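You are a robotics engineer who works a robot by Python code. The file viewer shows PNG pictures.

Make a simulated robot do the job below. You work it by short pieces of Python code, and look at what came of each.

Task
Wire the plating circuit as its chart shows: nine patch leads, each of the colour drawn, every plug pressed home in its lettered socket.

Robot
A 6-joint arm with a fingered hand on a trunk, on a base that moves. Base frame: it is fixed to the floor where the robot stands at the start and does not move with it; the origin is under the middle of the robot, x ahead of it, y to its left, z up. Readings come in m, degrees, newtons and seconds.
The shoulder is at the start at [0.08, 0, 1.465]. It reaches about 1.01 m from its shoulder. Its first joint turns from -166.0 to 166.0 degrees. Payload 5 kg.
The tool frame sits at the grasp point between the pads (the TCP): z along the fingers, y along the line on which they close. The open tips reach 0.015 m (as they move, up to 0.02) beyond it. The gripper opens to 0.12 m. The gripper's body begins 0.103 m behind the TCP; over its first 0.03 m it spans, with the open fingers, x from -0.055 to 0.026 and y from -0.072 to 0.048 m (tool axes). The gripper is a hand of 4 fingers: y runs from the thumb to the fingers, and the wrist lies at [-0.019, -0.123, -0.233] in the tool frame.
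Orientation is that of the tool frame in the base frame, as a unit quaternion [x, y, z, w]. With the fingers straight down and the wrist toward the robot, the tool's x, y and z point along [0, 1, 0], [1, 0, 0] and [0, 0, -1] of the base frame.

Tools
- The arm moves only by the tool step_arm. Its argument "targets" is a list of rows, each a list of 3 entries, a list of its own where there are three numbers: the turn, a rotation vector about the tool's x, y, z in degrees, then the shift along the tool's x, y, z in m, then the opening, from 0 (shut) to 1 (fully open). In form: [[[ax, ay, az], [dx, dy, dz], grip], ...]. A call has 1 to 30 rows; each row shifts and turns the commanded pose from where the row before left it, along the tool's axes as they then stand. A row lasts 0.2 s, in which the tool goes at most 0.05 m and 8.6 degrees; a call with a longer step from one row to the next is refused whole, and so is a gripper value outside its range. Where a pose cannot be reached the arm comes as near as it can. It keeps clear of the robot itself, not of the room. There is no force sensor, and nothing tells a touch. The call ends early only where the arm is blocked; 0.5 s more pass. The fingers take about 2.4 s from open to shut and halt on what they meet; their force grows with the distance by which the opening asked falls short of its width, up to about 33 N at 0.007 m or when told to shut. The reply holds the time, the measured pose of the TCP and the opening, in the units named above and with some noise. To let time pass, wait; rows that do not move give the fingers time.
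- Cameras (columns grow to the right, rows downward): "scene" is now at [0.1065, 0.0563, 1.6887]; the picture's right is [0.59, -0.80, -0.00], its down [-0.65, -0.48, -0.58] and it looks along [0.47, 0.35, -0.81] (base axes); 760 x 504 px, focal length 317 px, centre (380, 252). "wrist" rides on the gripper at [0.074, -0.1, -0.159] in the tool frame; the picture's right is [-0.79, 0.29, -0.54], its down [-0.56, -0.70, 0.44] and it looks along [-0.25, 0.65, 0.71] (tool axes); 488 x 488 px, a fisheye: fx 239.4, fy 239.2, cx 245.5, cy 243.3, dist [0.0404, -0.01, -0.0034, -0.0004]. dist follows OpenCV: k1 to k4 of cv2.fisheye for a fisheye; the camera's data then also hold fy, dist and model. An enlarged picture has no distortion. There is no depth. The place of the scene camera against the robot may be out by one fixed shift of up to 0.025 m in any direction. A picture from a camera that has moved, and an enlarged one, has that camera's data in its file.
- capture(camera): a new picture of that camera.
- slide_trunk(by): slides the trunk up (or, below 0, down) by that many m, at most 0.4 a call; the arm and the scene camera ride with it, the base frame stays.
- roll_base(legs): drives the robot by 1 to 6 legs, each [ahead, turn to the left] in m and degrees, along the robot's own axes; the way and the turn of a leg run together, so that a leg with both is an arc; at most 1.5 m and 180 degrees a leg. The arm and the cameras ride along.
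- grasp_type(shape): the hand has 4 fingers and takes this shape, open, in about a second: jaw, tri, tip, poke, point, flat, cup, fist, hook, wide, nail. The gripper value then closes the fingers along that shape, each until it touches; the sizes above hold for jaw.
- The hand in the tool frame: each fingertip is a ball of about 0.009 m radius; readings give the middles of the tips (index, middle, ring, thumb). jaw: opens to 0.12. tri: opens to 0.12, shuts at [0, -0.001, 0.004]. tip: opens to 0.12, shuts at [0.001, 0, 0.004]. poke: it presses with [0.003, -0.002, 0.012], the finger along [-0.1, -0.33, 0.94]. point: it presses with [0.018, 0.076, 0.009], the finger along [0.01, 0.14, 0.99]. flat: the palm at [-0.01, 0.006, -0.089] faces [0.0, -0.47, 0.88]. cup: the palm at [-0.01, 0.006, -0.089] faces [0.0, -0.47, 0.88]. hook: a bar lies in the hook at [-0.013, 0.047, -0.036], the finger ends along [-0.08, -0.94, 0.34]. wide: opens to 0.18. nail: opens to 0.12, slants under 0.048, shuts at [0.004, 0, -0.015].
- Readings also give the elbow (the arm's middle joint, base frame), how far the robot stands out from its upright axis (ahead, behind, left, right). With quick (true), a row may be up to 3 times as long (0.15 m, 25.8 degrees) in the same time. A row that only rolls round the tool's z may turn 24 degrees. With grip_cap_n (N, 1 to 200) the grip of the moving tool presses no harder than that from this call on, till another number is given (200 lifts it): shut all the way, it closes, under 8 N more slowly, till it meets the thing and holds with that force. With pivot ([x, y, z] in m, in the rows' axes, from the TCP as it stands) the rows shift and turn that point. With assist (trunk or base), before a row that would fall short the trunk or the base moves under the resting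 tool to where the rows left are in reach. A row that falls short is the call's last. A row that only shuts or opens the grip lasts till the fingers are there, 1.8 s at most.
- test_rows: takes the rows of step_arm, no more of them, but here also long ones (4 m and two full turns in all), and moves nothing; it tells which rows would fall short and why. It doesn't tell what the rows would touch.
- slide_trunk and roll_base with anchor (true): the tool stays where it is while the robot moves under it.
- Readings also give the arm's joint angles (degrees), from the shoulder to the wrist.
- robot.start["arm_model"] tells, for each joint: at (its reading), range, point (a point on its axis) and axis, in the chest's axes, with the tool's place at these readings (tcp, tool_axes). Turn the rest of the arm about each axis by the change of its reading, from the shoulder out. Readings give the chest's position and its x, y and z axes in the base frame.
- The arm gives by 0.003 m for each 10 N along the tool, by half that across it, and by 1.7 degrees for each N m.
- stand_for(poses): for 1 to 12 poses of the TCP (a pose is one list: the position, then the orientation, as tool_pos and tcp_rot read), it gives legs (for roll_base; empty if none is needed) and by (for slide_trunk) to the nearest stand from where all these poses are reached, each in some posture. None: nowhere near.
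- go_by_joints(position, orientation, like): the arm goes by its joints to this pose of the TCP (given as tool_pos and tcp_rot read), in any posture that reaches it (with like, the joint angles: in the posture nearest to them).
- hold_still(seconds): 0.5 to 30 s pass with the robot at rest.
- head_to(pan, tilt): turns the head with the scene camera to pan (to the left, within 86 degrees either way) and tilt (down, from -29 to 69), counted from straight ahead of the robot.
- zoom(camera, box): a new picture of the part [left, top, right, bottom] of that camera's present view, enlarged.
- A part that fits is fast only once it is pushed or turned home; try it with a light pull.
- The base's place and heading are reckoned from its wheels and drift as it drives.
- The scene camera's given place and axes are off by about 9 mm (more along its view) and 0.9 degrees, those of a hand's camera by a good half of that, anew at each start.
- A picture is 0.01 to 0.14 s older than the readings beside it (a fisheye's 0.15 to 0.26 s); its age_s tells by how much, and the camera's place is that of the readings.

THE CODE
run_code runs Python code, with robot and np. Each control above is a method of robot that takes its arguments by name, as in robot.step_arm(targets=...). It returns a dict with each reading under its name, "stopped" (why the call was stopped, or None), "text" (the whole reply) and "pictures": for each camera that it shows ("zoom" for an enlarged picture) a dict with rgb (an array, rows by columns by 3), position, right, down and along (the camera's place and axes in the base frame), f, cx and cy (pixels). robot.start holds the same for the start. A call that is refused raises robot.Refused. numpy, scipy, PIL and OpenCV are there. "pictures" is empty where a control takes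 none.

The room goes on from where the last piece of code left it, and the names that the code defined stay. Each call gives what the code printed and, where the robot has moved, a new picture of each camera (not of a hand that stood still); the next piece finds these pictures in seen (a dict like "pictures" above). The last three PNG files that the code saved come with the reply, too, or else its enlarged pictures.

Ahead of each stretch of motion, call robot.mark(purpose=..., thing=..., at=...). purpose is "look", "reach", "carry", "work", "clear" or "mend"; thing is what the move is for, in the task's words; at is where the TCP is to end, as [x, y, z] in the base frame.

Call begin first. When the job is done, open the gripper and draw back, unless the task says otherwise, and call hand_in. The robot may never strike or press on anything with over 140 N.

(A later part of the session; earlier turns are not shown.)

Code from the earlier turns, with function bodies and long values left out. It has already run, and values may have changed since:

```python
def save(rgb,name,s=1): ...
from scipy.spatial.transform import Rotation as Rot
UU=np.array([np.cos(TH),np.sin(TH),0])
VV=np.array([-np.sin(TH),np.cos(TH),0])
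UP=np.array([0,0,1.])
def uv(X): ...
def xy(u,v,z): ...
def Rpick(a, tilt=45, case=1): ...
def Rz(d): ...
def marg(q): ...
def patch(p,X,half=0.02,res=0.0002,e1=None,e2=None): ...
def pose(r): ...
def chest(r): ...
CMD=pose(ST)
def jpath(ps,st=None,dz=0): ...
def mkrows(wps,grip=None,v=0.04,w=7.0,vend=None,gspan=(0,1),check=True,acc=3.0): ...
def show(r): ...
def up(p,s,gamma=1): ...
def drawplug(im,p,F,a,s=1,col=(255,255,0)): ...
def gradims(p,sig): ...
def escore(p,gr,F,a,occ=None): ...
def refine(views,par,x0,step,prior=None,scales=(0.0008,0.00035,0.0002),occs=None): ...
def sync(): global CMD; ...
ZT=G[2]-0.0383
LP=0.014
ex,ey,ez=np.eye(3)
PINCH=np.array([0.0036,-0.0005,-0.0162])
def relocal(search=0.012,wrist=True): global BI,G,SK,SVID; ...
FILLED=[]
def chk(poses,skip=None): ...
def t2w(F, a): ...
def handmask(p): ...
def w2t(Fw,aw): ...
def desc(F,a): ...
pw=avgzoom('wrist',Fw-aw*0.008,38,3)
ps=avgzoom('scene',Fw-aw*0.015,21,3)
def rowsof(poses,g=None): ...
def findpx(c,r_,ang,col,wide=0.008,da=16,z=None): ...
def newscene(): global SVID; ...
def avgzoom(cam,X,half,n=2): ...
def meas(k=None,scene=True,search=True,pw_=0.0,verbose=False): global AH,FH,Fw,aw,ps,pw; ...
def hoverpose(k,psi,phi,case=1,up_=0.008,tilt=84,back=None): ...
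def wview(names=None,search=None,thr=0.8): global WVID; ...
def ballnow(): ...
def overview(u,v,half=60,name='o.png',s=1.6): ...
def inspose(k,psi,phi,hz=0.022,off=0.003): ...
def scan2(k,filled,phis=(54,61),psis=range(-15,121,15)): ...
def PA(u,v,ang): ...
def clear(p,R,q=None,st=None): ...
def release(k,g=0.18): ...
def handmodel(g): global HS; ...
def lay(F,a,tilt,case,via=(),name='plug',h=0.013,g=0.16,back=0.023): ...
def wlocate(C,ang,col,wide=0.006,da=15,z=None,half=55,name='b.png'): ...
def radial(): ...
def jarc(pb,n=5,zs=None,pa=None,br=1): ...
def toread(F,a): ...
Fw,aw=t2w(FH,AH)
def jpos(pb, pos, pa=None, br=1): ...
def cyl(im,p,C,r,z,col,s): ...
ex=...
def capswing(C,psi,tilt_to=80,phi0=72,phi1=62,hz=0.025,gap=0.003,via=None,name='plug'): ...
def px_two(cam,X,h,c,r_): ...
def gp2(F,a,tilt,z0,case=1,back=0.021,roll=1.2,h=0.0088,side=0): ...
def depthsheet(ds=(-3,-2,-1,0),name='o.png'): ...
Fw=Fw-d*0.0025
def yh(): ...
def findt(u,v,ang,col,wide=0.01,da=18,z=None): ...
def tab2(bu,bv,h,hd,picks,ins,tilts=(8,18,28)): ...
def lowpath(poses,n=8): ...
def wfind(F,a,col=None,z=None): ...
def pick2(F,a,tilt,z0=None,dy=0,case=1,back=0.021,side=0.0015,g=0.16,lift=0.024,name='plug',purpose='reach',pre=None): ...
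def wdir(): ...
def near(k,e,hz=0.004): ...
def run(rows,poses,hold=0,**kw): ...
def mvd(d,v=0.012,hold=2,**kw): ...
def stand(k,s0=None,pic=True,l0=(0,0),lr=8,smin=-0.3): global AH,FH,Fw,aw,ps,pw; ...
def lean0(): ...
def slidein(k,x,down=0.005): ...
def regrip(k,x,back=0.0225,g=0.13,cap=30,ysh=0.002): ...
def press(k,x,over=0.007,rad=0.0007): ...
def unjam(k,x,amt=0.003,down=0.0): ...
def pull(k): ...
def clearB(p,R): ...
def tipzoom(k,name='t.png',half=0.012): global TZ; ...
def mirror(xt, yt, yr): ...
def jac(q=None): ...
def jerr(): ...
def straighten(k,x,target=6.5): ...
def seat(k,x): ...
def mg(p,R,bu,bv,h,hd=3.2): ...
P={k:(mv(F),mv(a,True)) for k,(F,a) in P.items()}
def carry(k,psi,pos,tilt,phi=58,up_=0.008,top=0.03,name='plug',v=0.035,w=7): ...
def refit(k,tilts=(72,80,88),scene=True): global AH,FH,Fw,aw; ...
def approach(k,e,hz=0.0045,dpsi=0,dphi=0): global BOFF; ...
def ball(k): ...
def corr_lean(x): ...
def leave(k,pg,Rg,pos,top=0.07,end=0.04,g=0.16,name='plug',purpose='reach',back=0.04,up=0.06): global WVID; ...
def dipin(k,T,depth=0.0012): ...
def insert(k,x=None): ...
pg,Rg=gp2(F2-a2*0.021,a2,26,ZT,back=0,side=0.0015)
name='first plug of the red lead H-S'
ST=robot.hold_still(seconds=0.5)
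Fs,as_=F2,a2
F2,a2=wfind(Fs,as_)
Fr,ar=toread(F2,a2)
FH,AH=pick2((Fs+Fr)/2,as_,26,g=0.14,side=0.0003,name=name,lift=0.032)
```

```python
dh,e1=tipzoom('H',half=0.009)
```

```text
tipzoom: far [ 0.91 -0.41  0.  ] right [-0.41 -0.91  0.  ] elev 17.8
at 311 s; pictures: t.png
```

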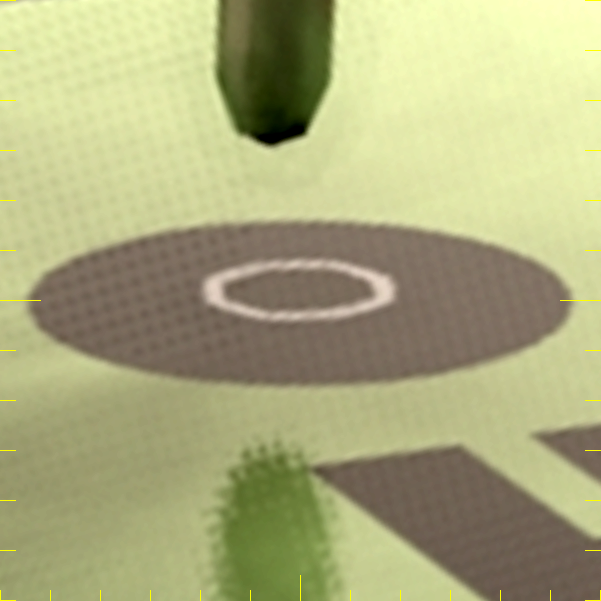

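```python
T=mirror(272,145,447)
robot.mark(purpose='work',thing='plug into socket H',at=(pose(ST)[0]-T-UP*0.013).tolist())
dh,e1=dipin('H',T)
def stand(k,s0=None,pic=True,l0=(0,0),lr=8,smin=-0.3):
    global Fw,aw,FH,AH,pw,ps
    wview();X=SK[k];pw=avgzoom('wrist',X+UP*0.022,46,2);ps=avgzoom('scene',X+UP*0.022,21,2)
    def par(x):
        a=-UP+np.tan(np.radians(x[1]))*-UU+np.tan(np.radians(x[2]))*-VV;a/=np.linalg.norm(a);return X-UP*0.002-a*(x[0]+2)/1000+(UU*x[3]+VV*x[4])/1000,a
    T=np.array(ST['fingertips']);mid,_=t2w((T[0]+T[3])/2,ex);y=t2w(np.zeros(3),ey)[1]
    def pri(x):
        c=2*(x[3]**2+x[4]**2)+20*max(0,smin-x[0])**2
        if not SCN:
            F,a=par(x);o=F+a*((mid-F)@a)-mid;c+=((o@y+0.0008)/0.0006)**2
        return c
    gw=gradims(pw,max(.8,0.0006*pw['f']/0.18));gs=gradims(ps,max(.8,0.0006*ps['f']/1.0));occ=handmask(ps)
    S=np.arange(0,14,1.) if s0 is None else np.unique(np.clip(s0+np.arange(-2,2.1,1),0,14))
    c=sorted([(-escore(pw,gw,*par(v))-(escore(ps,gs,*par(v),occ) if SCN else 0)+0.3*pri(v),v) for v in [[s,l0[0]+i,l0[1]+j,0,0] for s in S for i in range(-lr,lr+1,2) for j in range(-lr,lr+1,2)]])
    x,sc=max([refine([pw,ps] if SCN else [pw],par,t[1],[.5,1,1,.3,.3],pri,(0.0004,0.0002),[None,occ] if SCN else [None]) for t in c[:4]],key=lambda t:t[1])
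    Fw,aw=par(x);FH,AH=w2t(Fw,aw);desc(FH,AH);print('pin showing %.1f mm, top leans fwd %.1f left %.1f deg'%tuple(x[:3]),x[3:].round(1),'score %.1f'%sc)
    if pic:
        ims=[]
        for p in ((pw,ps) if SCN else (pw,)):
            s=2;im=up(p,s,.55);drawplug(im,p,Fw,aw,s);q=dict(p);q.update(rgb=im,f=p['f']*s,cx=p['cx']*s,cy=p['cy']*s)
            Y=X+UP*0.02;d=Y-p['position'];d/=np.linalg.norm(d);e1=np.cross(d,UP);e1/=np.linalg.norm(e1);ims.append(patch(q,Y,0.03,0.0001,e1,np.cross(d,e1))[:,100:500])
        save(np.hstack(ims),'ih.png')
    return x
SCN=False
x=stand('H',11,l0=lean0())
```

```text
by mirror: far 0.3 right -0.8 ball height 6.4 [0.6 0.6 6.4]
t 312.2 stop None tcp [0.9456 0.0118 0.9166] err mm [ 1.6 -0.3 -2. ] deg [0.18 0.31 0.36] w 0.0052 tips [0.0048, 0.0114, -0.0146] [0.0023, -0.0155, -0.0162]
   asked [-0.6 -0.6 -7.6] went [ 0.2 -1.4 -8.9]
W120 F0.94 G0.95 T0.97 U0.95 res 0.04 [ 0.2 -0.2  0.8] [-0.12  0.07  0.02]
tipzoom: far [ 0.91 -0.41  0.  ] right [-0.41 -0.91  0.  ] elev 15.7
W121 F0.94 G0.95 T0.97 U0.95 res 0.03 [ 0.2 -0.2  0.8] [-0.12  0.07  0.02]
in hand F [21.1 -3.7 -2.3] tilt 70.6 yaw -5.4 tip [34.3 -5.   2.3] grip back 21.0 off [-2.1  0.3  6.1]
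pin showing 12.0 mm, top leans fwd 12.3 left -8.4 deg [-0.7  0.4] score 37.0
at 312 s; pictures: scene, wrist, t.png, ih.png
```

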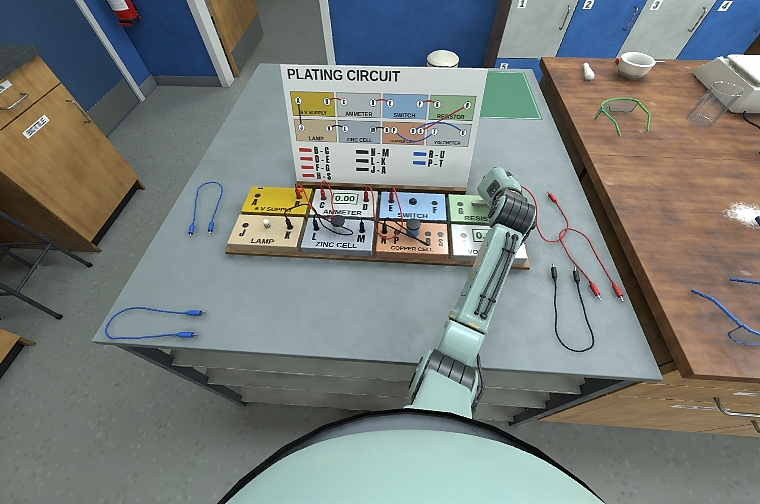

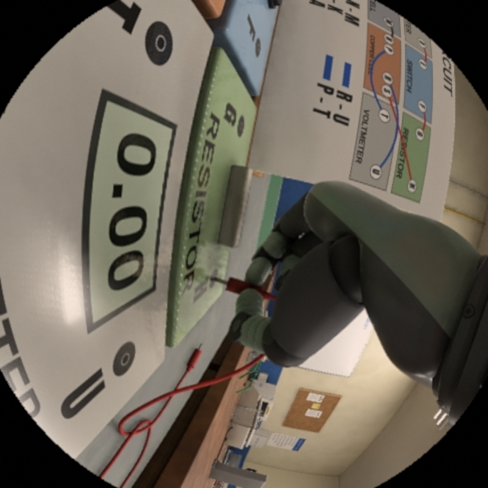

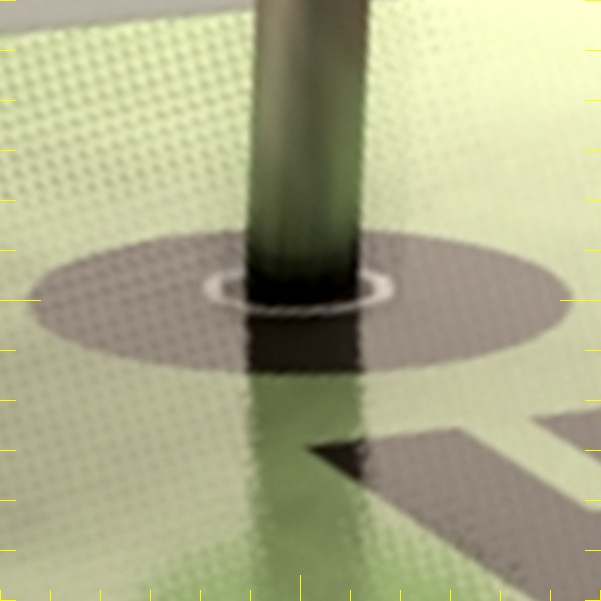

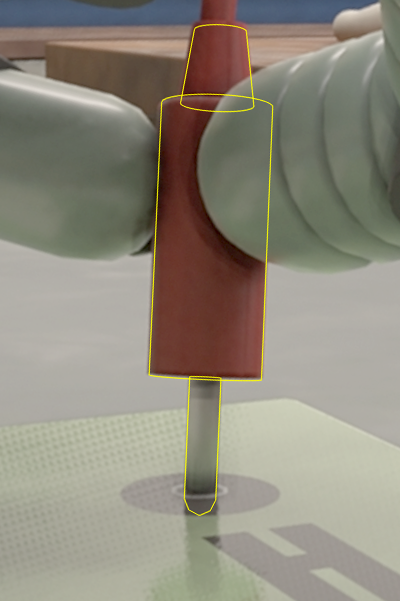

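```python
x[1]-=1.0;x[2]+=0.5;x[3:]=0
x=insert('H',x)
```

```text
shift [-6.8  4.7 -0. ] down 6.3
nearest obstacle res3 10
t 313.8 stop None tcp [0.9383 0.0173 0.914 ] err mm [1.  0.5 0.7] deg [0.18 0.31 0.36] w 0.0046 tips [0.0048, 0.0114, -0.0146] [0.0033, -0.0133, -0.0165]
W122 F0.94 G0.95 T0.96 U0.95 res 0.03 [0.8 0.6 0.4] [-0.14  0.11  0.03]
in hand F [17.3 -1.3  1.2] tilt 55.1 yaw 1.2 tip [28.8 -1.   9.2] grip back 20.5 off [-3.5 -0.8  5.1]
pin showing 9.0 mm, top leans fwd -2.1 left 0.7 deg [-0.  0.] score 36.4
t 316.8 stop None tcp [0.9422 0.0114 0.9127] err mm [ 1.3  0.9 -1.8] deg [0.18 0.31 0.36] w 0.0065 tips [0.0042, 0.0105, -0.0154] [0.0021, -0.0121, -0.0175]
   asked [ 3.6 -6.4  1.3] went [ 3.9 -5.9 -1.3]
W123 F0.91 G0.92 T0.94 U0.93 res 0.01 [-0.7 -0.3  0.5] [-0.02  0.04 -0.01]
in hand F [20.2 -1.5 -4.7] tilt 57.4 yaw -0.2 tip [32.  -1.5  2.9] grip back 20.7 off [-0.4 -0.6  0.6]
pin showing 7.9 mm, top leans fwd 0.4 left -0.4 deg [-0.   0.1] score 34.4
t 318.1 stop None tcp [0.9409 0.0114 0.9036] err mm [0.9 0.6 4. ] deg [-0.06  0.15  0.54] w 0.0067 tips [0.005, 0.0118, -0.0153] [0.002, -0.0117, -0.0182]
W124 F0.92 G0.92 T0.94 U0.94 res 0.01 [ 1.2  0.1 -0.9] [-0.04  0.16  0.08]
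in hand F [19.  -1.4 -4.4] tilt 58.4 yaw -2.1 tip [30.9 -2.   2.9] grip back 19.7 off [-1.3 -0.8  2. ]
pin showing 0.7 mm, top leans fwd 2.2 left -0.3 deg [-0.1  0.1] score 26.5
at 318 s; pictures: scene, wrist, ih.png
```

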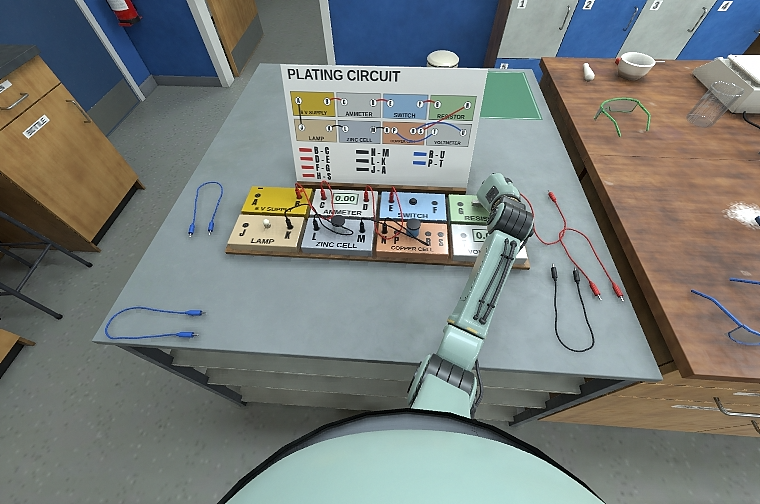

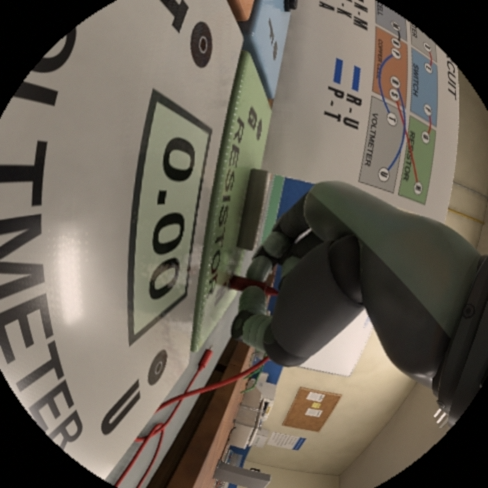

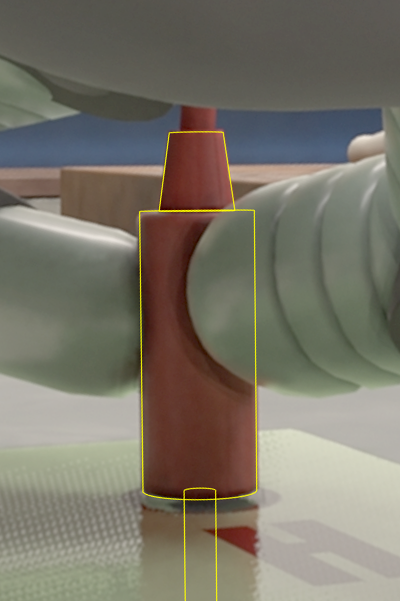

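```python
mvd(-UP*0.0035-UU*0.0005,v=0.002);wview();dh,e1=tipzoom('H',half=0.010)
```

```text
t 319.0 stop None tcp [0.9407 0.0115 0.9031] err mm [1.2 0.6 7. ] deg [-0.02  0.02  0.69] w 0.0067 tips [0.005, 0.0118, -0.0153] [0.002, -0.0117, -0.0182]
   asked [-0.5  0.  -3.5] went [-0.2  0.  -0.5]
W125 F0.93 G0.94 T0.95 U0.94 res 0.03 [-0.1  0.2 -0.1] [-0.07 -0.02  0.05]
tipzoom: far [ 0.92 -0.4   0.  ] right [-0.4  -0.92  0.  ] elev 10.8
at 319 s; pictures: scene, wrist, t.png
```

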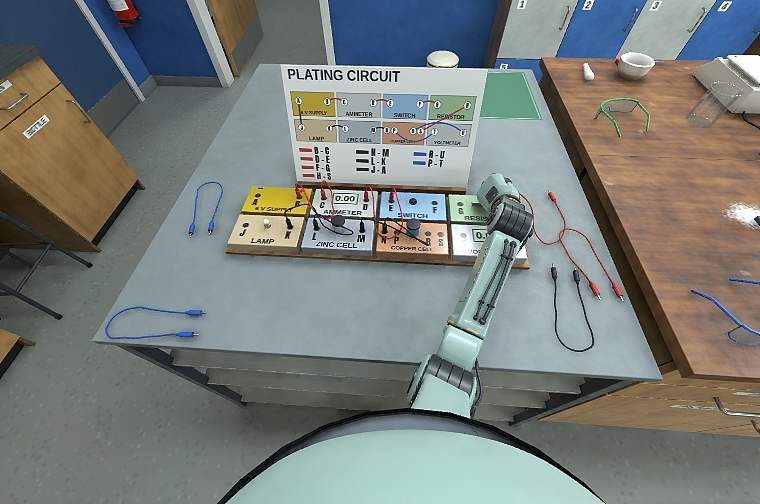

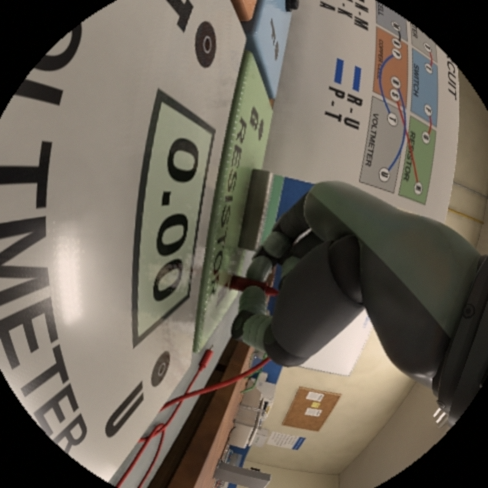

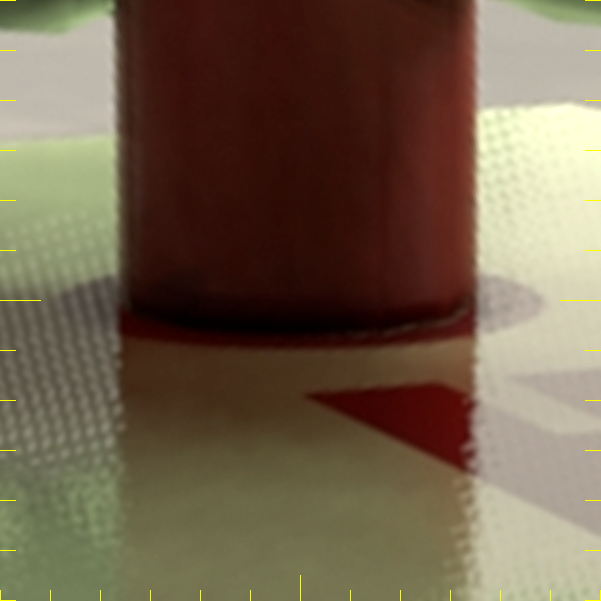

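```python
def press(k,x,over=0.008,rad=0.0007):
    p_,R_=CMD;c=corr_lean(x);D=x[0]/1000+over-(pose(ST)[0]-p_)[2]*0.6
    poses=[(p_+c-radial()*rad*s-UP*D*s,R_) for s in (0.15,0.45,0.75,1)];run(rowsof(poses),poses,hold=2);x=stand(k,2,lr=4);tipzoom(k,half=0.010);return x
x=pull('H');newscene();q=overview(0.85,-0.11,45,s=1.2)
F2,a2=findpx(552,197,25,'r',0.008,18)
for t in (20,26):
    pg,Rg=gp2(F2-a2*0.021,a2,t,ZT,back=0,side=0.0015);print(t,mg(pg,Rg,*uv(chest(ST)[0])),clearB(pg,Rg))
```

```text
t 320.7 stop None tcp [0.9401 0.011  0.9063] err mm [-0.1 -0.2 -1.8] deg [0.17 0.23 0.12] w 0.0084 tips [0.0053, 0.0129, -0.0159] [0.0039, -0.0151, -0.0164]
hand rose 3.2
W126 F0.95 G0.94 T0.96 U0.95 res 0.03 [ 0.1  0.6 -0.5] [-0.05  0.06  0.08]
in hand F [21.7 -1.5 -2.7] tilt 57.8 yaw 1.6 tip [33.5 -1.1  4.8] grip back 21.6 off [-1.2 -1.   2. ]
pin showing 0.2 mm, top leans fwd -0.8 left -1.8 deg [ 0.3 -0.1] score 27.2
H holds
S127 7 [0.  0.5 0.2] [ 0.03 -0.01  0.  ]
plug [ 1.0232 -0.1341  0.8568] ang 11.2 score 28.1 shift [ 1.4 -1.   0. ]
20 - module 66.7(13) plate 60.3(11)
26 - module 67.3(13) plate 60.5(11)
at 321 s; pictures: scene, wrist, ih.png, o.png, a.png
```

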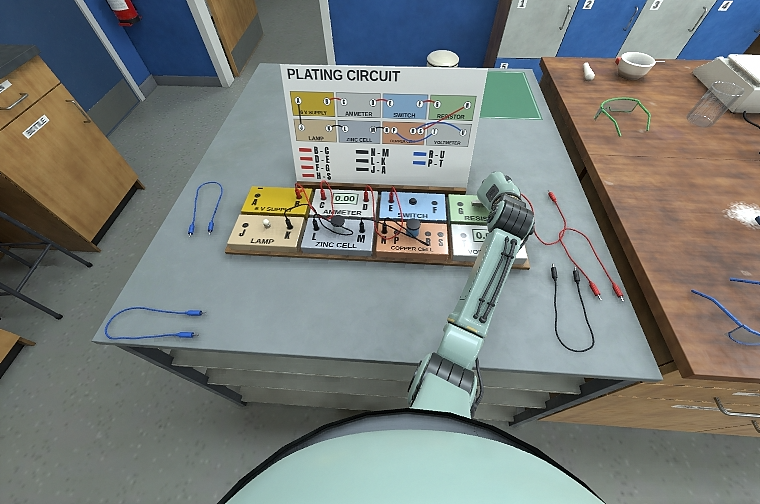

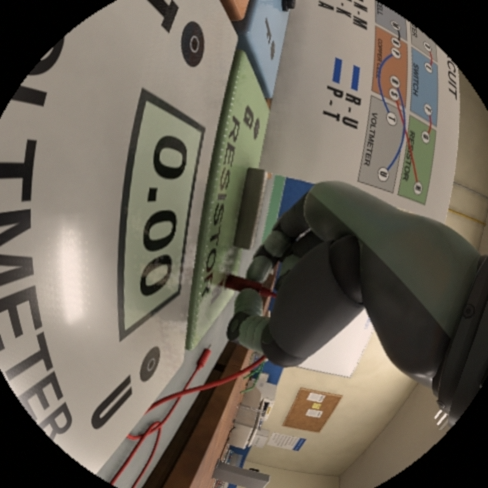

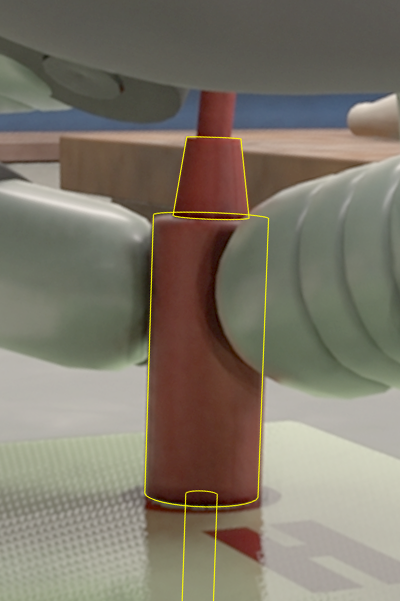

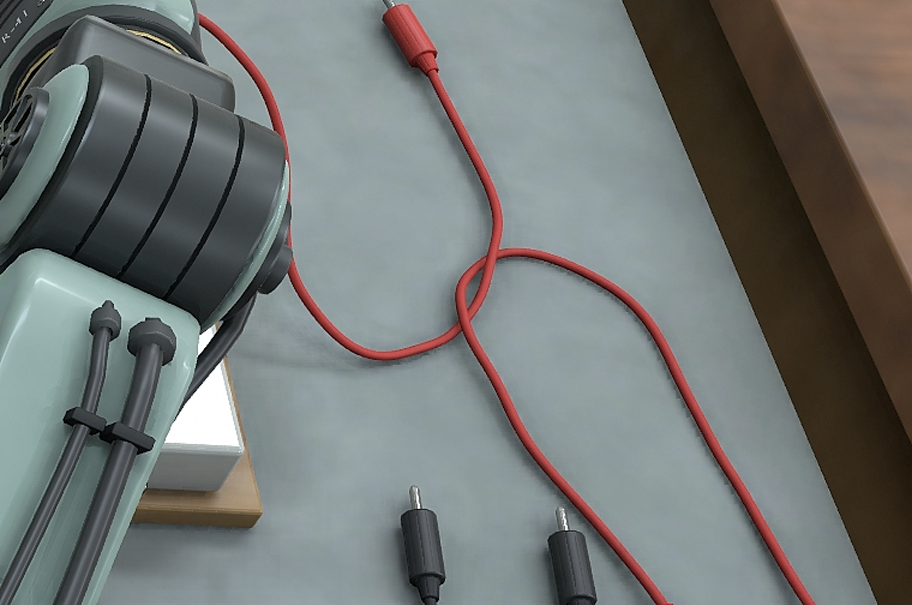

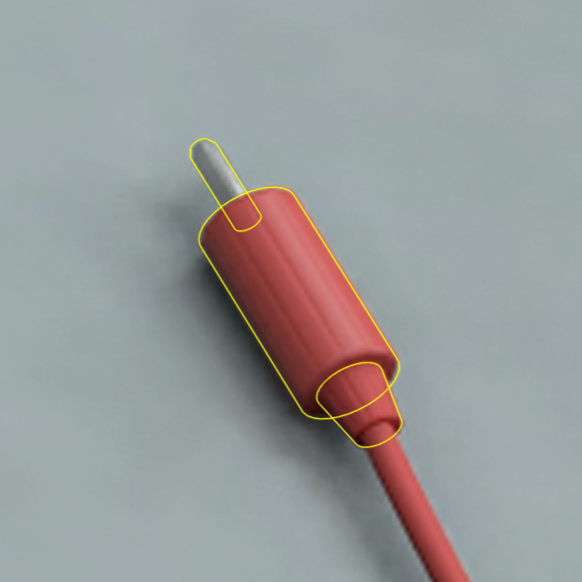

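```python
P['rFb']=(F2,a2)
for k in ('kRa','kRb'):
    F,a,im=findt(*uv(P[k][0])[:2],-7,'k',0.004,6);P[k]=(F,a)
save(im,'a.png')
bu,bv,bh=uv(chest(ST)[0]);handmodel(0.15)
F2,a2=P['kRa']
for dy in (5,10):
    pg,Rg=gp2(F2-a2*0.021,Rz(dy)@a2,26,ZT,back=0,side=0.001);print(dy,mg(pg,Rg,bu,bv,bh),clearB(pg,Rg))
def wp(u,v,z,ang,t): 
    R=Rpick(PA(0,0,ang)[1],t,1);return xy(u,v,z)-R@PINCH,R
for w_ in [(0.72,-0.03,0.90,15,26),(0.665,0.12,0.90,35,15),(0.64,0.32,0.90,50,10),(0.62,0.52,0.90,70,10),(0.66,0.68,0.92,95,-10)]:print(w_,mg(*wp(*w_),bu,bv,bh),mg(*wp(*w_),bu,bv,1.40))
for h in (1.315,1.40,1.48,1.55):
    print(h,'J',mg(*inspose('J',25,60),bu,bv,h),'A',mg(*inspose('A',45,57),bu,bv,h),'2nd',[mg(*gp2(PA(0.65,0.46,0)[0],PA(0,0,214)[1],t,ZT,back=0),bu,bv,h) for t in (5,15,22)])
F,a=P['rFb'];print([(h,dy,mg(*gp2(F-a*0.021,Rz(dy)@a,27,ZT,back=0),bu,bv,h)) for h in (1.315,1.25) for dy in (10,20)])
```

```text
plug [ 0.7581 -0.0788  0.8568] ang -7.0 score 33.0 shift [0.2 0.3 0. ]
plug [ 0.7516 -0.1304  0.8568] ang -7.2 score 31.0 shift [0.  0.2 0. ]
5 29[J2 13 J4 104] module 23.8(10) plate 5.0(10)
10 29[J2 12 J4 104] module 27.8(10) plate 9.2(10)
(0.72, -0.03, 0.9, 15, 26) 26[J2 9 J4 116] 21[J2 5 J4 106]
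(0.665, 0.12, 0.9, 35, 15) 13[J2 -2 J4 134] 8[J2 -8 J4 124]
(0.64, 0.32, 0.9, 50, 10) 6[J2 -8 J4 141] 1[J2 -15 J4 131]
(0.62, 0.52, 0.9, 70, 10) 12[J2 -2 J4 135] 8[J2 -8 J4 125]
(0.66, 0.68, 0.92, 95, -10) 9[J2 21 J4 108] 20[J2 16 J4 101]
1.315 J 34[J2 43 J4 52] A 52[J2 43 J4 54] 2nd ['-16[J2 21 J4 96]', '-20[J2 25 J4 88]', '-22[J2 28 J4 81]']
1.4 J 25[J2 48 J4 27] A 30[J2 46 J4 32] 2nd ['-6[J2 18 J4 86]', '-9[J2 23 J4 77]', '-11[J2 26 J4 69]']
1.48 J - A - 2nd ['5[J2 18 J4 73]', '2[J2 24 J4 62]', '2[J2 29 J4 52]']
1.55 J - A - 2nd ['16[J2 21 J4 57]', '16[J2 29 J4 42]', '-']
[(1.315, 10, '20[J2 58 J4 22]'), (1.315, 20, '-'), (1.25, 10, '39[J2 54 J4 41]'), (1.25, 20, '35[J2 56 J4 37]')]
at 321 s; pictures: a.png
```

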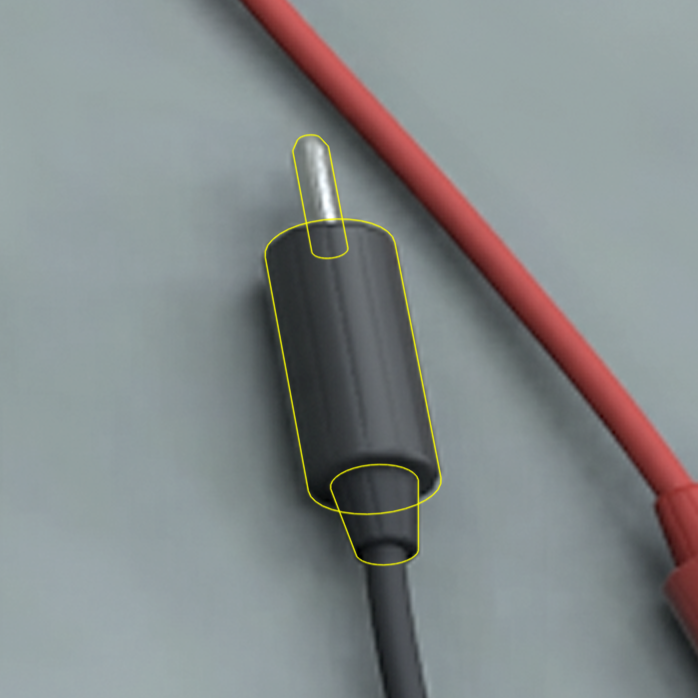

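```python
name='first plug of the black lead J-A'
pg,Rg=gp2(F2-a2*0.021,Rz(6)@a2,26,ZT,back=0,side=0.0005)
leave('H',pg,Rg,[(0.86,0.02,0.975),(0.79,-0.03,0.96)],top=0.06,end=0.03,g=0.145,name=name)
Fs,as_=F2,a2;F2,a2=wfind(Fs,as_)
```

```text
t 322.2 stop None tcp [0.9402 0.0109 0.9066] err mm [-0.  -0.3 -1.5] deg [0.17 0.38 0.25] w 0.0221 tips [0.0035, 0.0203, -0.0151] [0.0031, -0.0215, -0.0168]
plan: rows 23 margin 31 jump 1 min|j6| 50 clear [0.013 0.029 0.012] qend [ 38.  14.   0. 107. -19. -80.  62.]
(0.94 0.01 0.019) (0.92 0.04 0.068) (0.90 0.03 0.075) (0.88 0.03 0.077) (0.85 0.01 0.077) (0.83 0.00 0.074) (0.81 -0.02 0.071) (0.79 -0.03 0.063) (0.77 -0.05 0.051) (0.76 -0.06 0.036) (0.74 -0.08 0.019) (0.74 -0.08 -0.010)
nearest obstacle res3 13
t 327.4 stop None tcp [ 0.7422 -0.0801  0.8766] err mm [ 1.1 -2.4  2.9] deg [-0.2   0.34  0.04] w 0.0168 tips [0.005, 0.018, -0.0144] [0.0025, -0.0196, -0.0163]
S128 8 [-0.1  0.4  0. ] [0.02 0.   0.  ]
wrist fit shift [1.5 1.2 0. ] dang 0.7 score 21.0
at 327 s; pictures: scene, wrist, b.png
```

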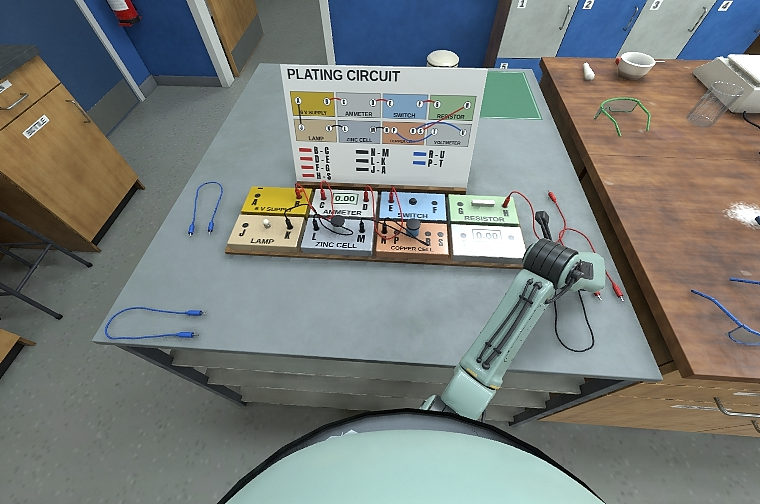

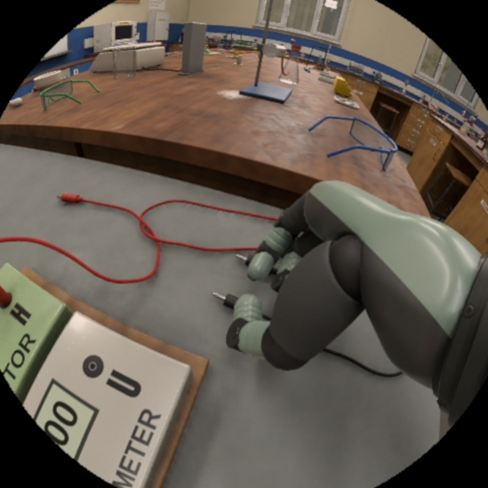

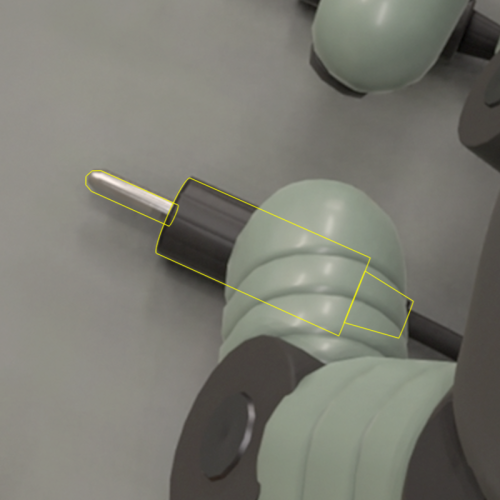

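```python
FH,AH=pick2((Fs+F2)/2,as_,26,dy=6,g=0.145,side=0.0005,name=name)
ph,Rh=hoverpose('A',42,58,tilt=74,up_=0.007)
W=[wp(0.71,-0.03,0.90,8,24),wp(0.655,0.12,0.90,18,15),wp(0.625,0.32,0.90,30,8),wp(0.60,0.54,0.90,50,5),wp(0.615,0.72,0.905,80,0),wp(0.71,0.82,0.94,110,-20),wp(0.85,0.79,0.965,128,-45),(ph+UP*0.025,Rh),(ph,Rh)]
rows,poses=mkrows(W,v=0.04,w=7);lowpath(poses,12);print(chk(poses))
for i in range(0,1):print(robot.test_rows(targets=rows[:30])['text'])
```

```text
plan: rows 5 margin 29 jump 0 min|j6| 75 clear [ 0.     0.245 -0.002] qend [ 38.  12.   0. 104. -20. -75.  64.]
nearest obstacle H 185
t 328.9 stop None tcp [ 0.7421 -0.0762  0.8446] err mm [0.3 0.8 1.4] deg [-0.2  -0.01 -0.32] w 0.0177 tips [0.004, 0.0176, -0.0152] [0.0039, -0.0177, -0.0175]
tips above surface [ 9.4 10.6] mid-plug [ 0.5 -0.1  4.2]
t 330.2 stop None tcp [ 0.7423 -0.0749  0.8445] err mm [0.4 2.2 1.3] deg [-0.23 -0.01 -0.2 ] w 0.0074 tips [0.0063, 0.0103, -0.015] [0.0045, -0.0151, -0.0183]
t 331.2 stop None tcp [ 0.7434 -0.0758  0.8631] err mm [ 1.6  1.2 -4.1] deg [-0.28 -0.38 -0.33] w 0.006 tips [0.0052, 0.0112, -0.0149] [0.0026, -0.0146, -0.0167]
tip gap 26.0
plan: rows 36 margin -4 jump 1 min|j6| 59 clear [0.016 0.082 0.018] qend [-40.  45.   0.  53. -54. -59.  -7.]
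Traceback (most recent call last):
  File "code180", line 5, in <module>
    rows,poses=mkrows(W,v=0.04,w=7);lowpath(poses,12);print(chk(poses))
               ~~~~~~^^^^^^^^^^^^^^
  File "code16", line 58, in mkrows
    if check and (min(mg)<1 or jump>25 or cl[0]<0.0 or cl[1]<0.005): raise Exception('bad plan')
                                                                     ^^^^^^^^^^^^^^^^^^^^^^^^^^^
Exception: bad plan
at 331 s; pictures: scene, wrist
```

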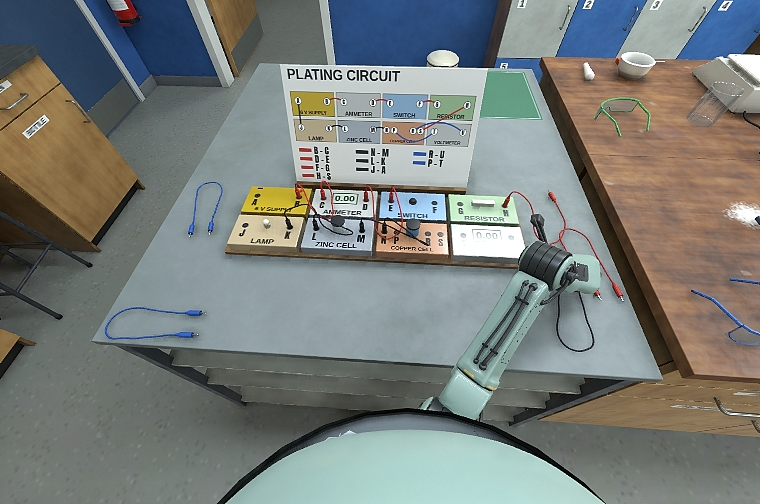

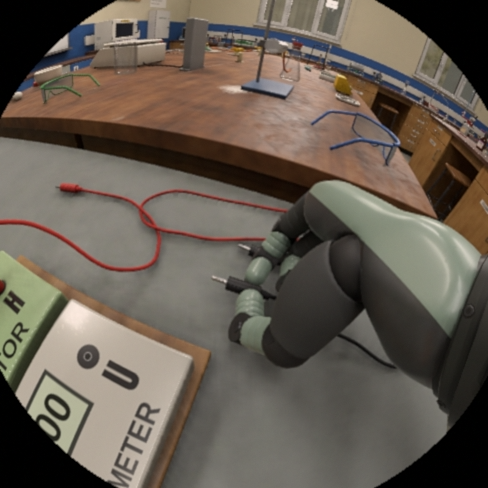

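```python
for w_,q_ in zip(W,jpath(W)):print(uv(w_[0]).round(2),q_.round(),round(marg(q_)))
W=[wp(0.71,-0.03,0.90,12,24),wp(0.66,0.12,0.90,28,18),wp(0.635,0.32,0.90,45,15),wp(0.615,0.54,0.90,78,15),wp(0.625,0.72,0.905,108,8),wp(0.71,0.82,0.94,125,-12),wp(0.85,0.79,0.965,132,-42),(ph+UP*0.025,Rh),(ph,Rh)]
for w_,q_ in zip(W,jpath(W)):print(uv(w_[0]).round(2),q_.round(),round(marg(q_)))
rows,poses=mkrows(W,v=0.04,w=7,check=False);lowpath(poses,12);print(chk(poses),len(rows))
print(robot.test_rows(targets=rows[:30])['text'])
```

```text
[ 0.71 -0.03  0.88] [ 38.   9.   0. 117. -13. -85.  51.] 26
[0.66 0.12 0.88] [ 21.  -3.   0. 134. -21. -97.  49.] 13
[0.62 0.32 0.88] [ -16.   -5.    0.  138.  -38. -113.   61.] 2
[0.6  0.54 0.88] [ -48.    6.    0.  126.  -44. -120.   66.] -5
[0.61 0.72 0.89] [ -57.   21.    0.  107.  -37. -109.   53.] 6
[0.71 0.81 0.93] [-55.  40.   0.  77. -36. -95.  21.] 20
[0.86 0.78 0.96] [-48.  47.   0.  61. -46. -75.  -4.] 40
[0.95 0.7  0.95] [-40.  46.   0.  56. -52. -61. -11.] 54
[0.95 0.7  0.93] [-40.  45.   0.  53. -54. -59.  -7.] 51
[ 0.71 -0.03  0.88] [ 40.   9.   0. 117.  -9. -84.  47.] 26
[0.66 0.12 0.88] [ 27.  -4.   0. 135. -10. -91.  40.] 12
[0.64 0.32 0.88] [ -8. -11.   0. 142. -23. -97.  51.] 5
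[0.62 0.54 0.88] [-36.  -4.   0. 136. -20. -96.  48.] 11
[0.63 0.72 0.89] [-47.  14.   0. 116. -13. -94.  30.] 21
[0.71 0.81 0.92] [-50.  35.   0.  88. -21. -89.   9.] 26
[0.86 0.78 0.96] [-47.  45.   0.  66. -40. -74.  -8.] 41
[0.95 0.7  0.95] [-40.  46.   0.  56. -52. -61. -11.] 54
[0.95 0.7  0.93] [-40.  45.   0.  53. -54. -59.  -7.] 51
plan: rows 35 margin 4 jump 1 min|j6| 59 clear [0.016 0.082 0.018] qend [-40.  45.   0.  53. -54. -59.  -7.]
(0.74 -0.07 -0.018) (0.72 -0.04 -0.004) (0.69 0.03 0.001) (0.67 0.11 0.001) (0.65 0.19 0.001) (0.64 0.27 0.001) (0.63 0.35 0.001) (0.63 0.43 0.001) (0.62 0.51 0.001) (0.62 0.59 0.002) (0.62 0.67 0.004) (0.65 0.74 0.015) (0.70 0.79 0.033) (0.76 0.80 0.047) (0.82 0.79 0.059) (0.89 0.75 0.061) (0.95 0.71 0.055) (0.95 0.70 0.031)
nearest obstacle lamp 62
0.06189195794648622 35
every row is in reach
fingertips at the last pose, as now bent (base frame): [[0.67, 0.952, 0.966], [0.645, 0.952, 1.013], [0.652, 0.943, 1.034], [0.655, 0.931, 0.968]]
at 331 s; pictures: scene, wrist
```

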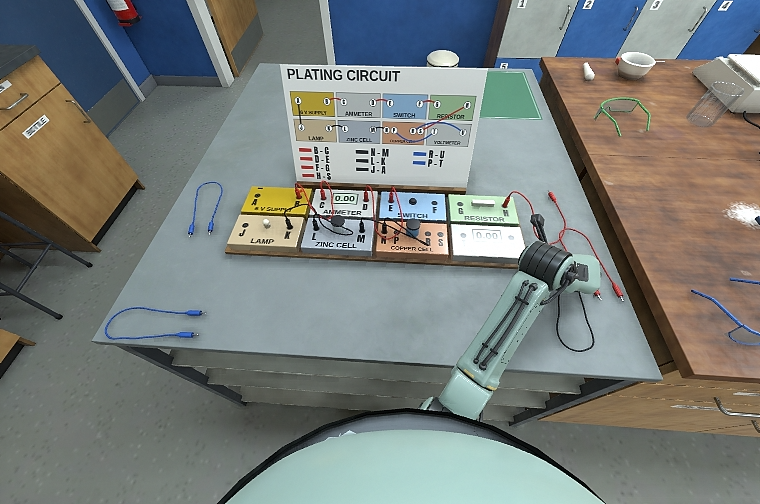

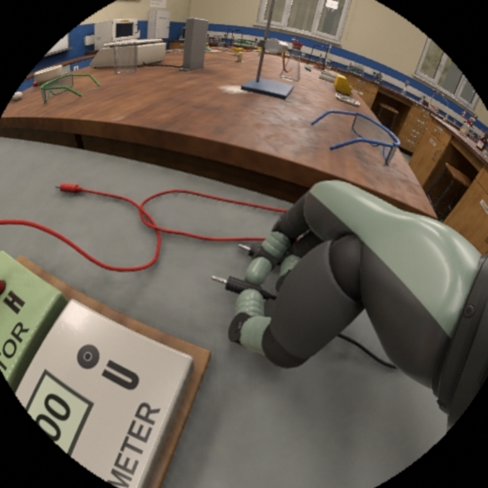

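```python
rows,poses=mkrows(W[:-2]+[(ph+UP*0.012,Rh,0.0)],v=0.049,w=8.4,acc=2.5);print(len(rows),max(np.linalg.norm(r_[1]) for r_ in rows),chk(poses))
if len(rows)<=30:
    robot.mark(purpose='carry',thing=name+' to socket A',at=ph.tolist());run(rows,poses)
    mvd(-UP*0.012,v=0.008);newscene();SCN=True;e=meas('A')
```

```text
plan: rows 29 margin 4 jump 1 min|j6| 60 clear [0.016 0.082 0.018] qend [-40.  45.   0.  55. -53. -60.  -9.]
nearest obstacle lamp 67
29 0.048161151059472246 0.06676776822196102
t 337.5 stop None tcp [0.9493 0.7002 0.942 ] err mm [-3.3 -1.1  4.7] deg [-0.31  0.    0.13] w 0.0045 tips [0.0052, 0.0097, -0.0138] [0.0028, -0.0139, -0.0176]
t 338.6 stop None tcp [0.9504 0.7011 0.9307] err mm [-2.2 -0.3  5.4] deg [-0.31  0.    0.13] w 0.0046 tips [0.0052, 0.0097, -0.0138] [0.0028, -0.0139, -0.0176]
   asked [  0.   0. -12.] went [  1.1   0.9 -11.3]
S129 7 [0.  0.7 0. ] [ 0.04 -0.01  0.01]
W130 A0.94 J0.95 res 0.01 [-0.3 -0.1  0.3] [-0.13  0.01  0.04]
in hand F [21.6 -2.8 -1.1] tilt 65.0 yaw 0.1 tip [34.3 -2.8  4.9] grip back 22.1 off [-2.5 -0.8  5.3]
ball-socket mm [ 2.  -2.7 10.3] axis [-0.075  0.094 -0.993] lean 6.9
at 339 s; pictures: scene, wrist, ih.png
```

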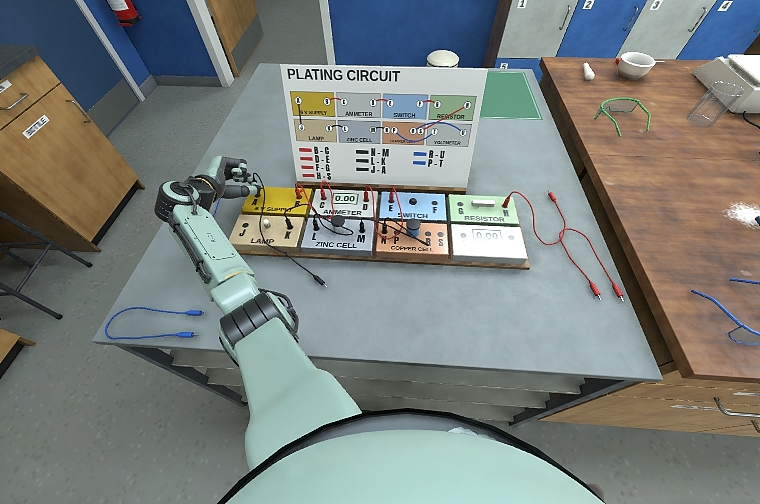

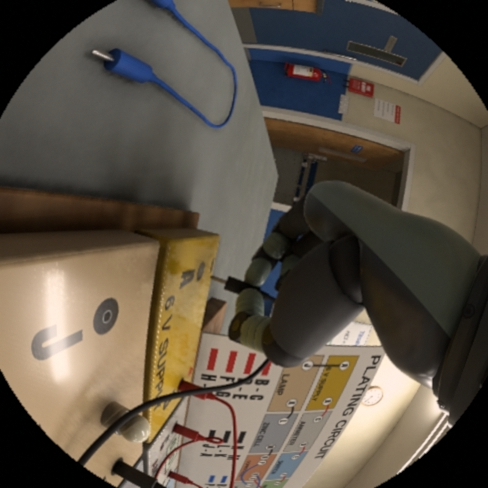

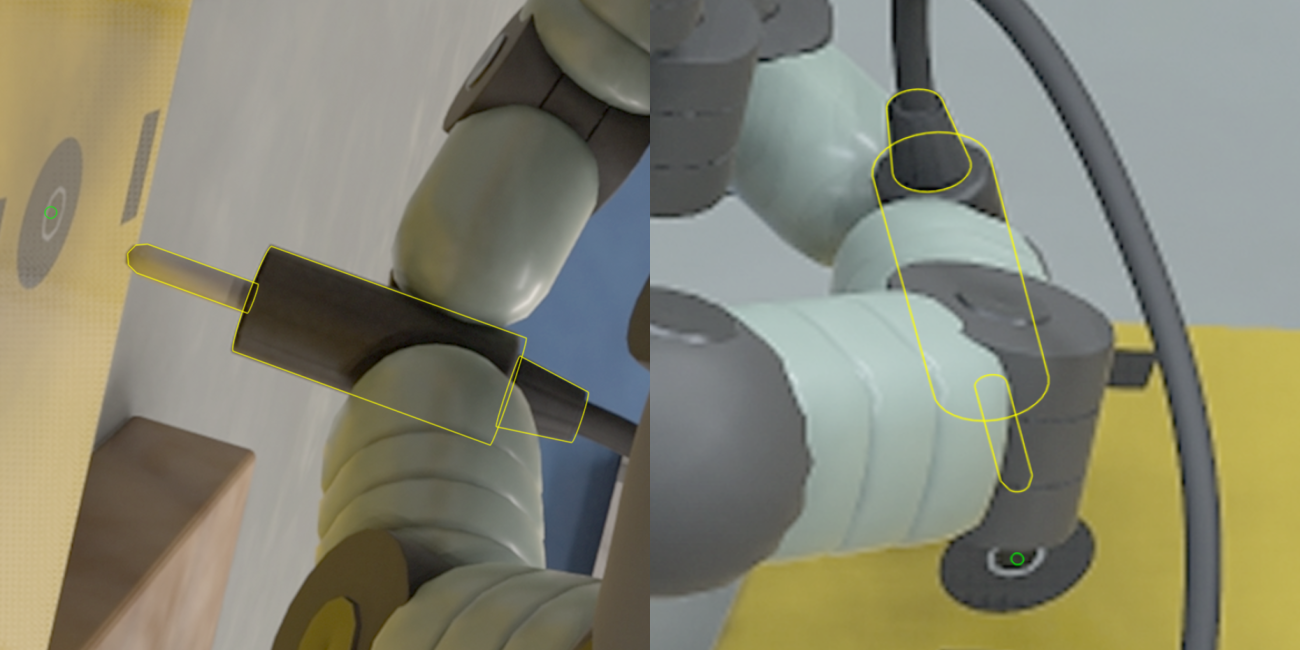

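```python
def approach(k,e,hz=0.0052,dpsi=0,dphi=0):
    global BOFF
    sync();robot.mark(purpose='work',thing='plug into socket '+k,at=(pose(ST)[0]-e-UP*0.013).tolist())
    p_,R_=CMD;b=FH+AH*(LP-0.0017);R2=Rz(dpsi)@R_@Rot.from_rotvec(-ey*np.radians(dphi)).as_matrix()
    p2=p_+R_@b-R2@b-e+UP*hz;n=max(2,int(np.ceil(abs(dpsi)/3)),int(np.ceil(np.linalg.norm(e[:2])/0.005)))
    poses=[(p_+(p2-p_)*np.array([min(1,s*1.3),min(1,s*1.3),s]),Rot.from_rotvec(Rot.from_matrix(R2@R_.T).as_rotvec()*min(1,s*1.3)).as_matrix()@R_) for s in np.linspace(0,1,n+1)[1:]]
    B0=ballnow();chk(poses);run(rowsof(poses),poses,hold=2);BOFF=SK[k]+e-B0
    e=ball(k);wview();dh,e1=tipzoom(k,half=0.009);print('by readings: far %.1f right %.1f height %.1f'%(e@dh*1000,e@e1*1000,e[2]*1000));return e
e=approach('A',e)
```

```text
nearest obstacle lamp 60
t 339.5 stop None tcp [0.9496 0.7027 0.9263] err mm [ 1.1 -1.1  0.7] deg [0. 0. 0.] w 0.0046 tips [0.0052, 0.0097, -0.0138] [0.0028, -0.0139, -0.0176]
W131 A0.92 J0.97 res 0.00 [ 0.6 -0.6  0.4] [-0.02  0.12  0.02]
tipzoom: far [ 0.96 -0.29  0.  ] right [-0.29 -0.96  0.  ] elev 16.5
by readings: far 1.4 right 0.7 height 5.9
at 340 s; pictures: scene, wrist, t.png
```

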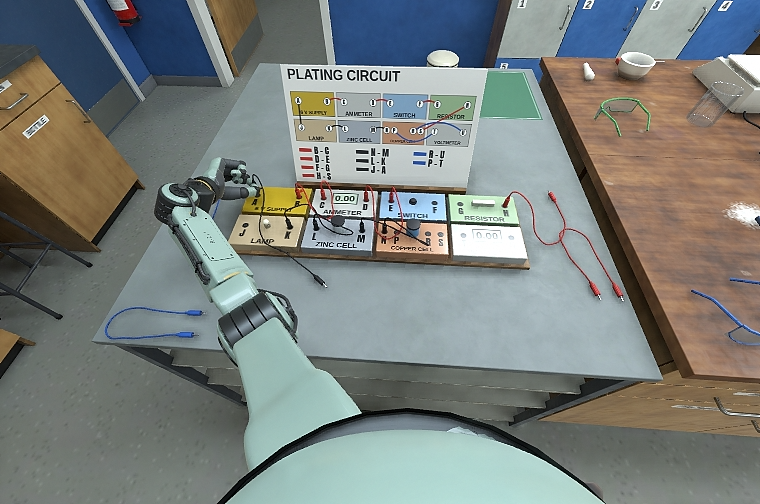

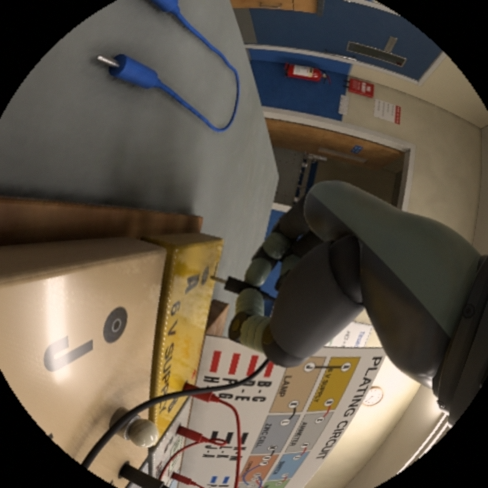

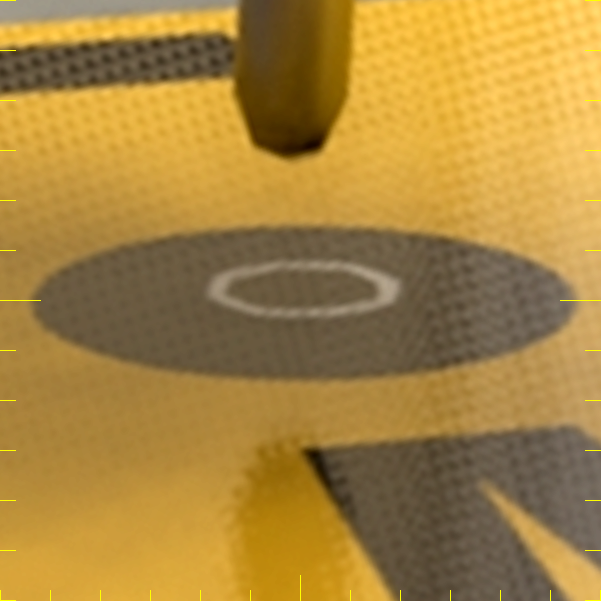

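```python
T=mirror(285,157,440);dh,e1=dipin('A',T)
```

```text
by mirror: far 0.1 right -0.4 ball height 6.0 [0.2 0.4 6. ]
t 340.4 stop None tcp [0.949  0.7025 0.9182] err mm [ 0.8 -0.8 -0.2] deg [0. 0. 0.] w 0.0046 tips [0.0054, 0.0107, -0.0139] [0.0028, -0.0139, -0.0176]
   asked [-0.2 -0.4 -7.2] went [-0.6 -0.2 -8.1]
W132 J0.96 res 0.00 [0.6 0.6 0. ] [-0.03  0.03 -0.03]
tipzoom: far [ 0.96 -0.28  0.  ] right [-0.28 -0.96  0.  ] elev 14.4
at 340 s; pictures: scene, wrist, t.png
```

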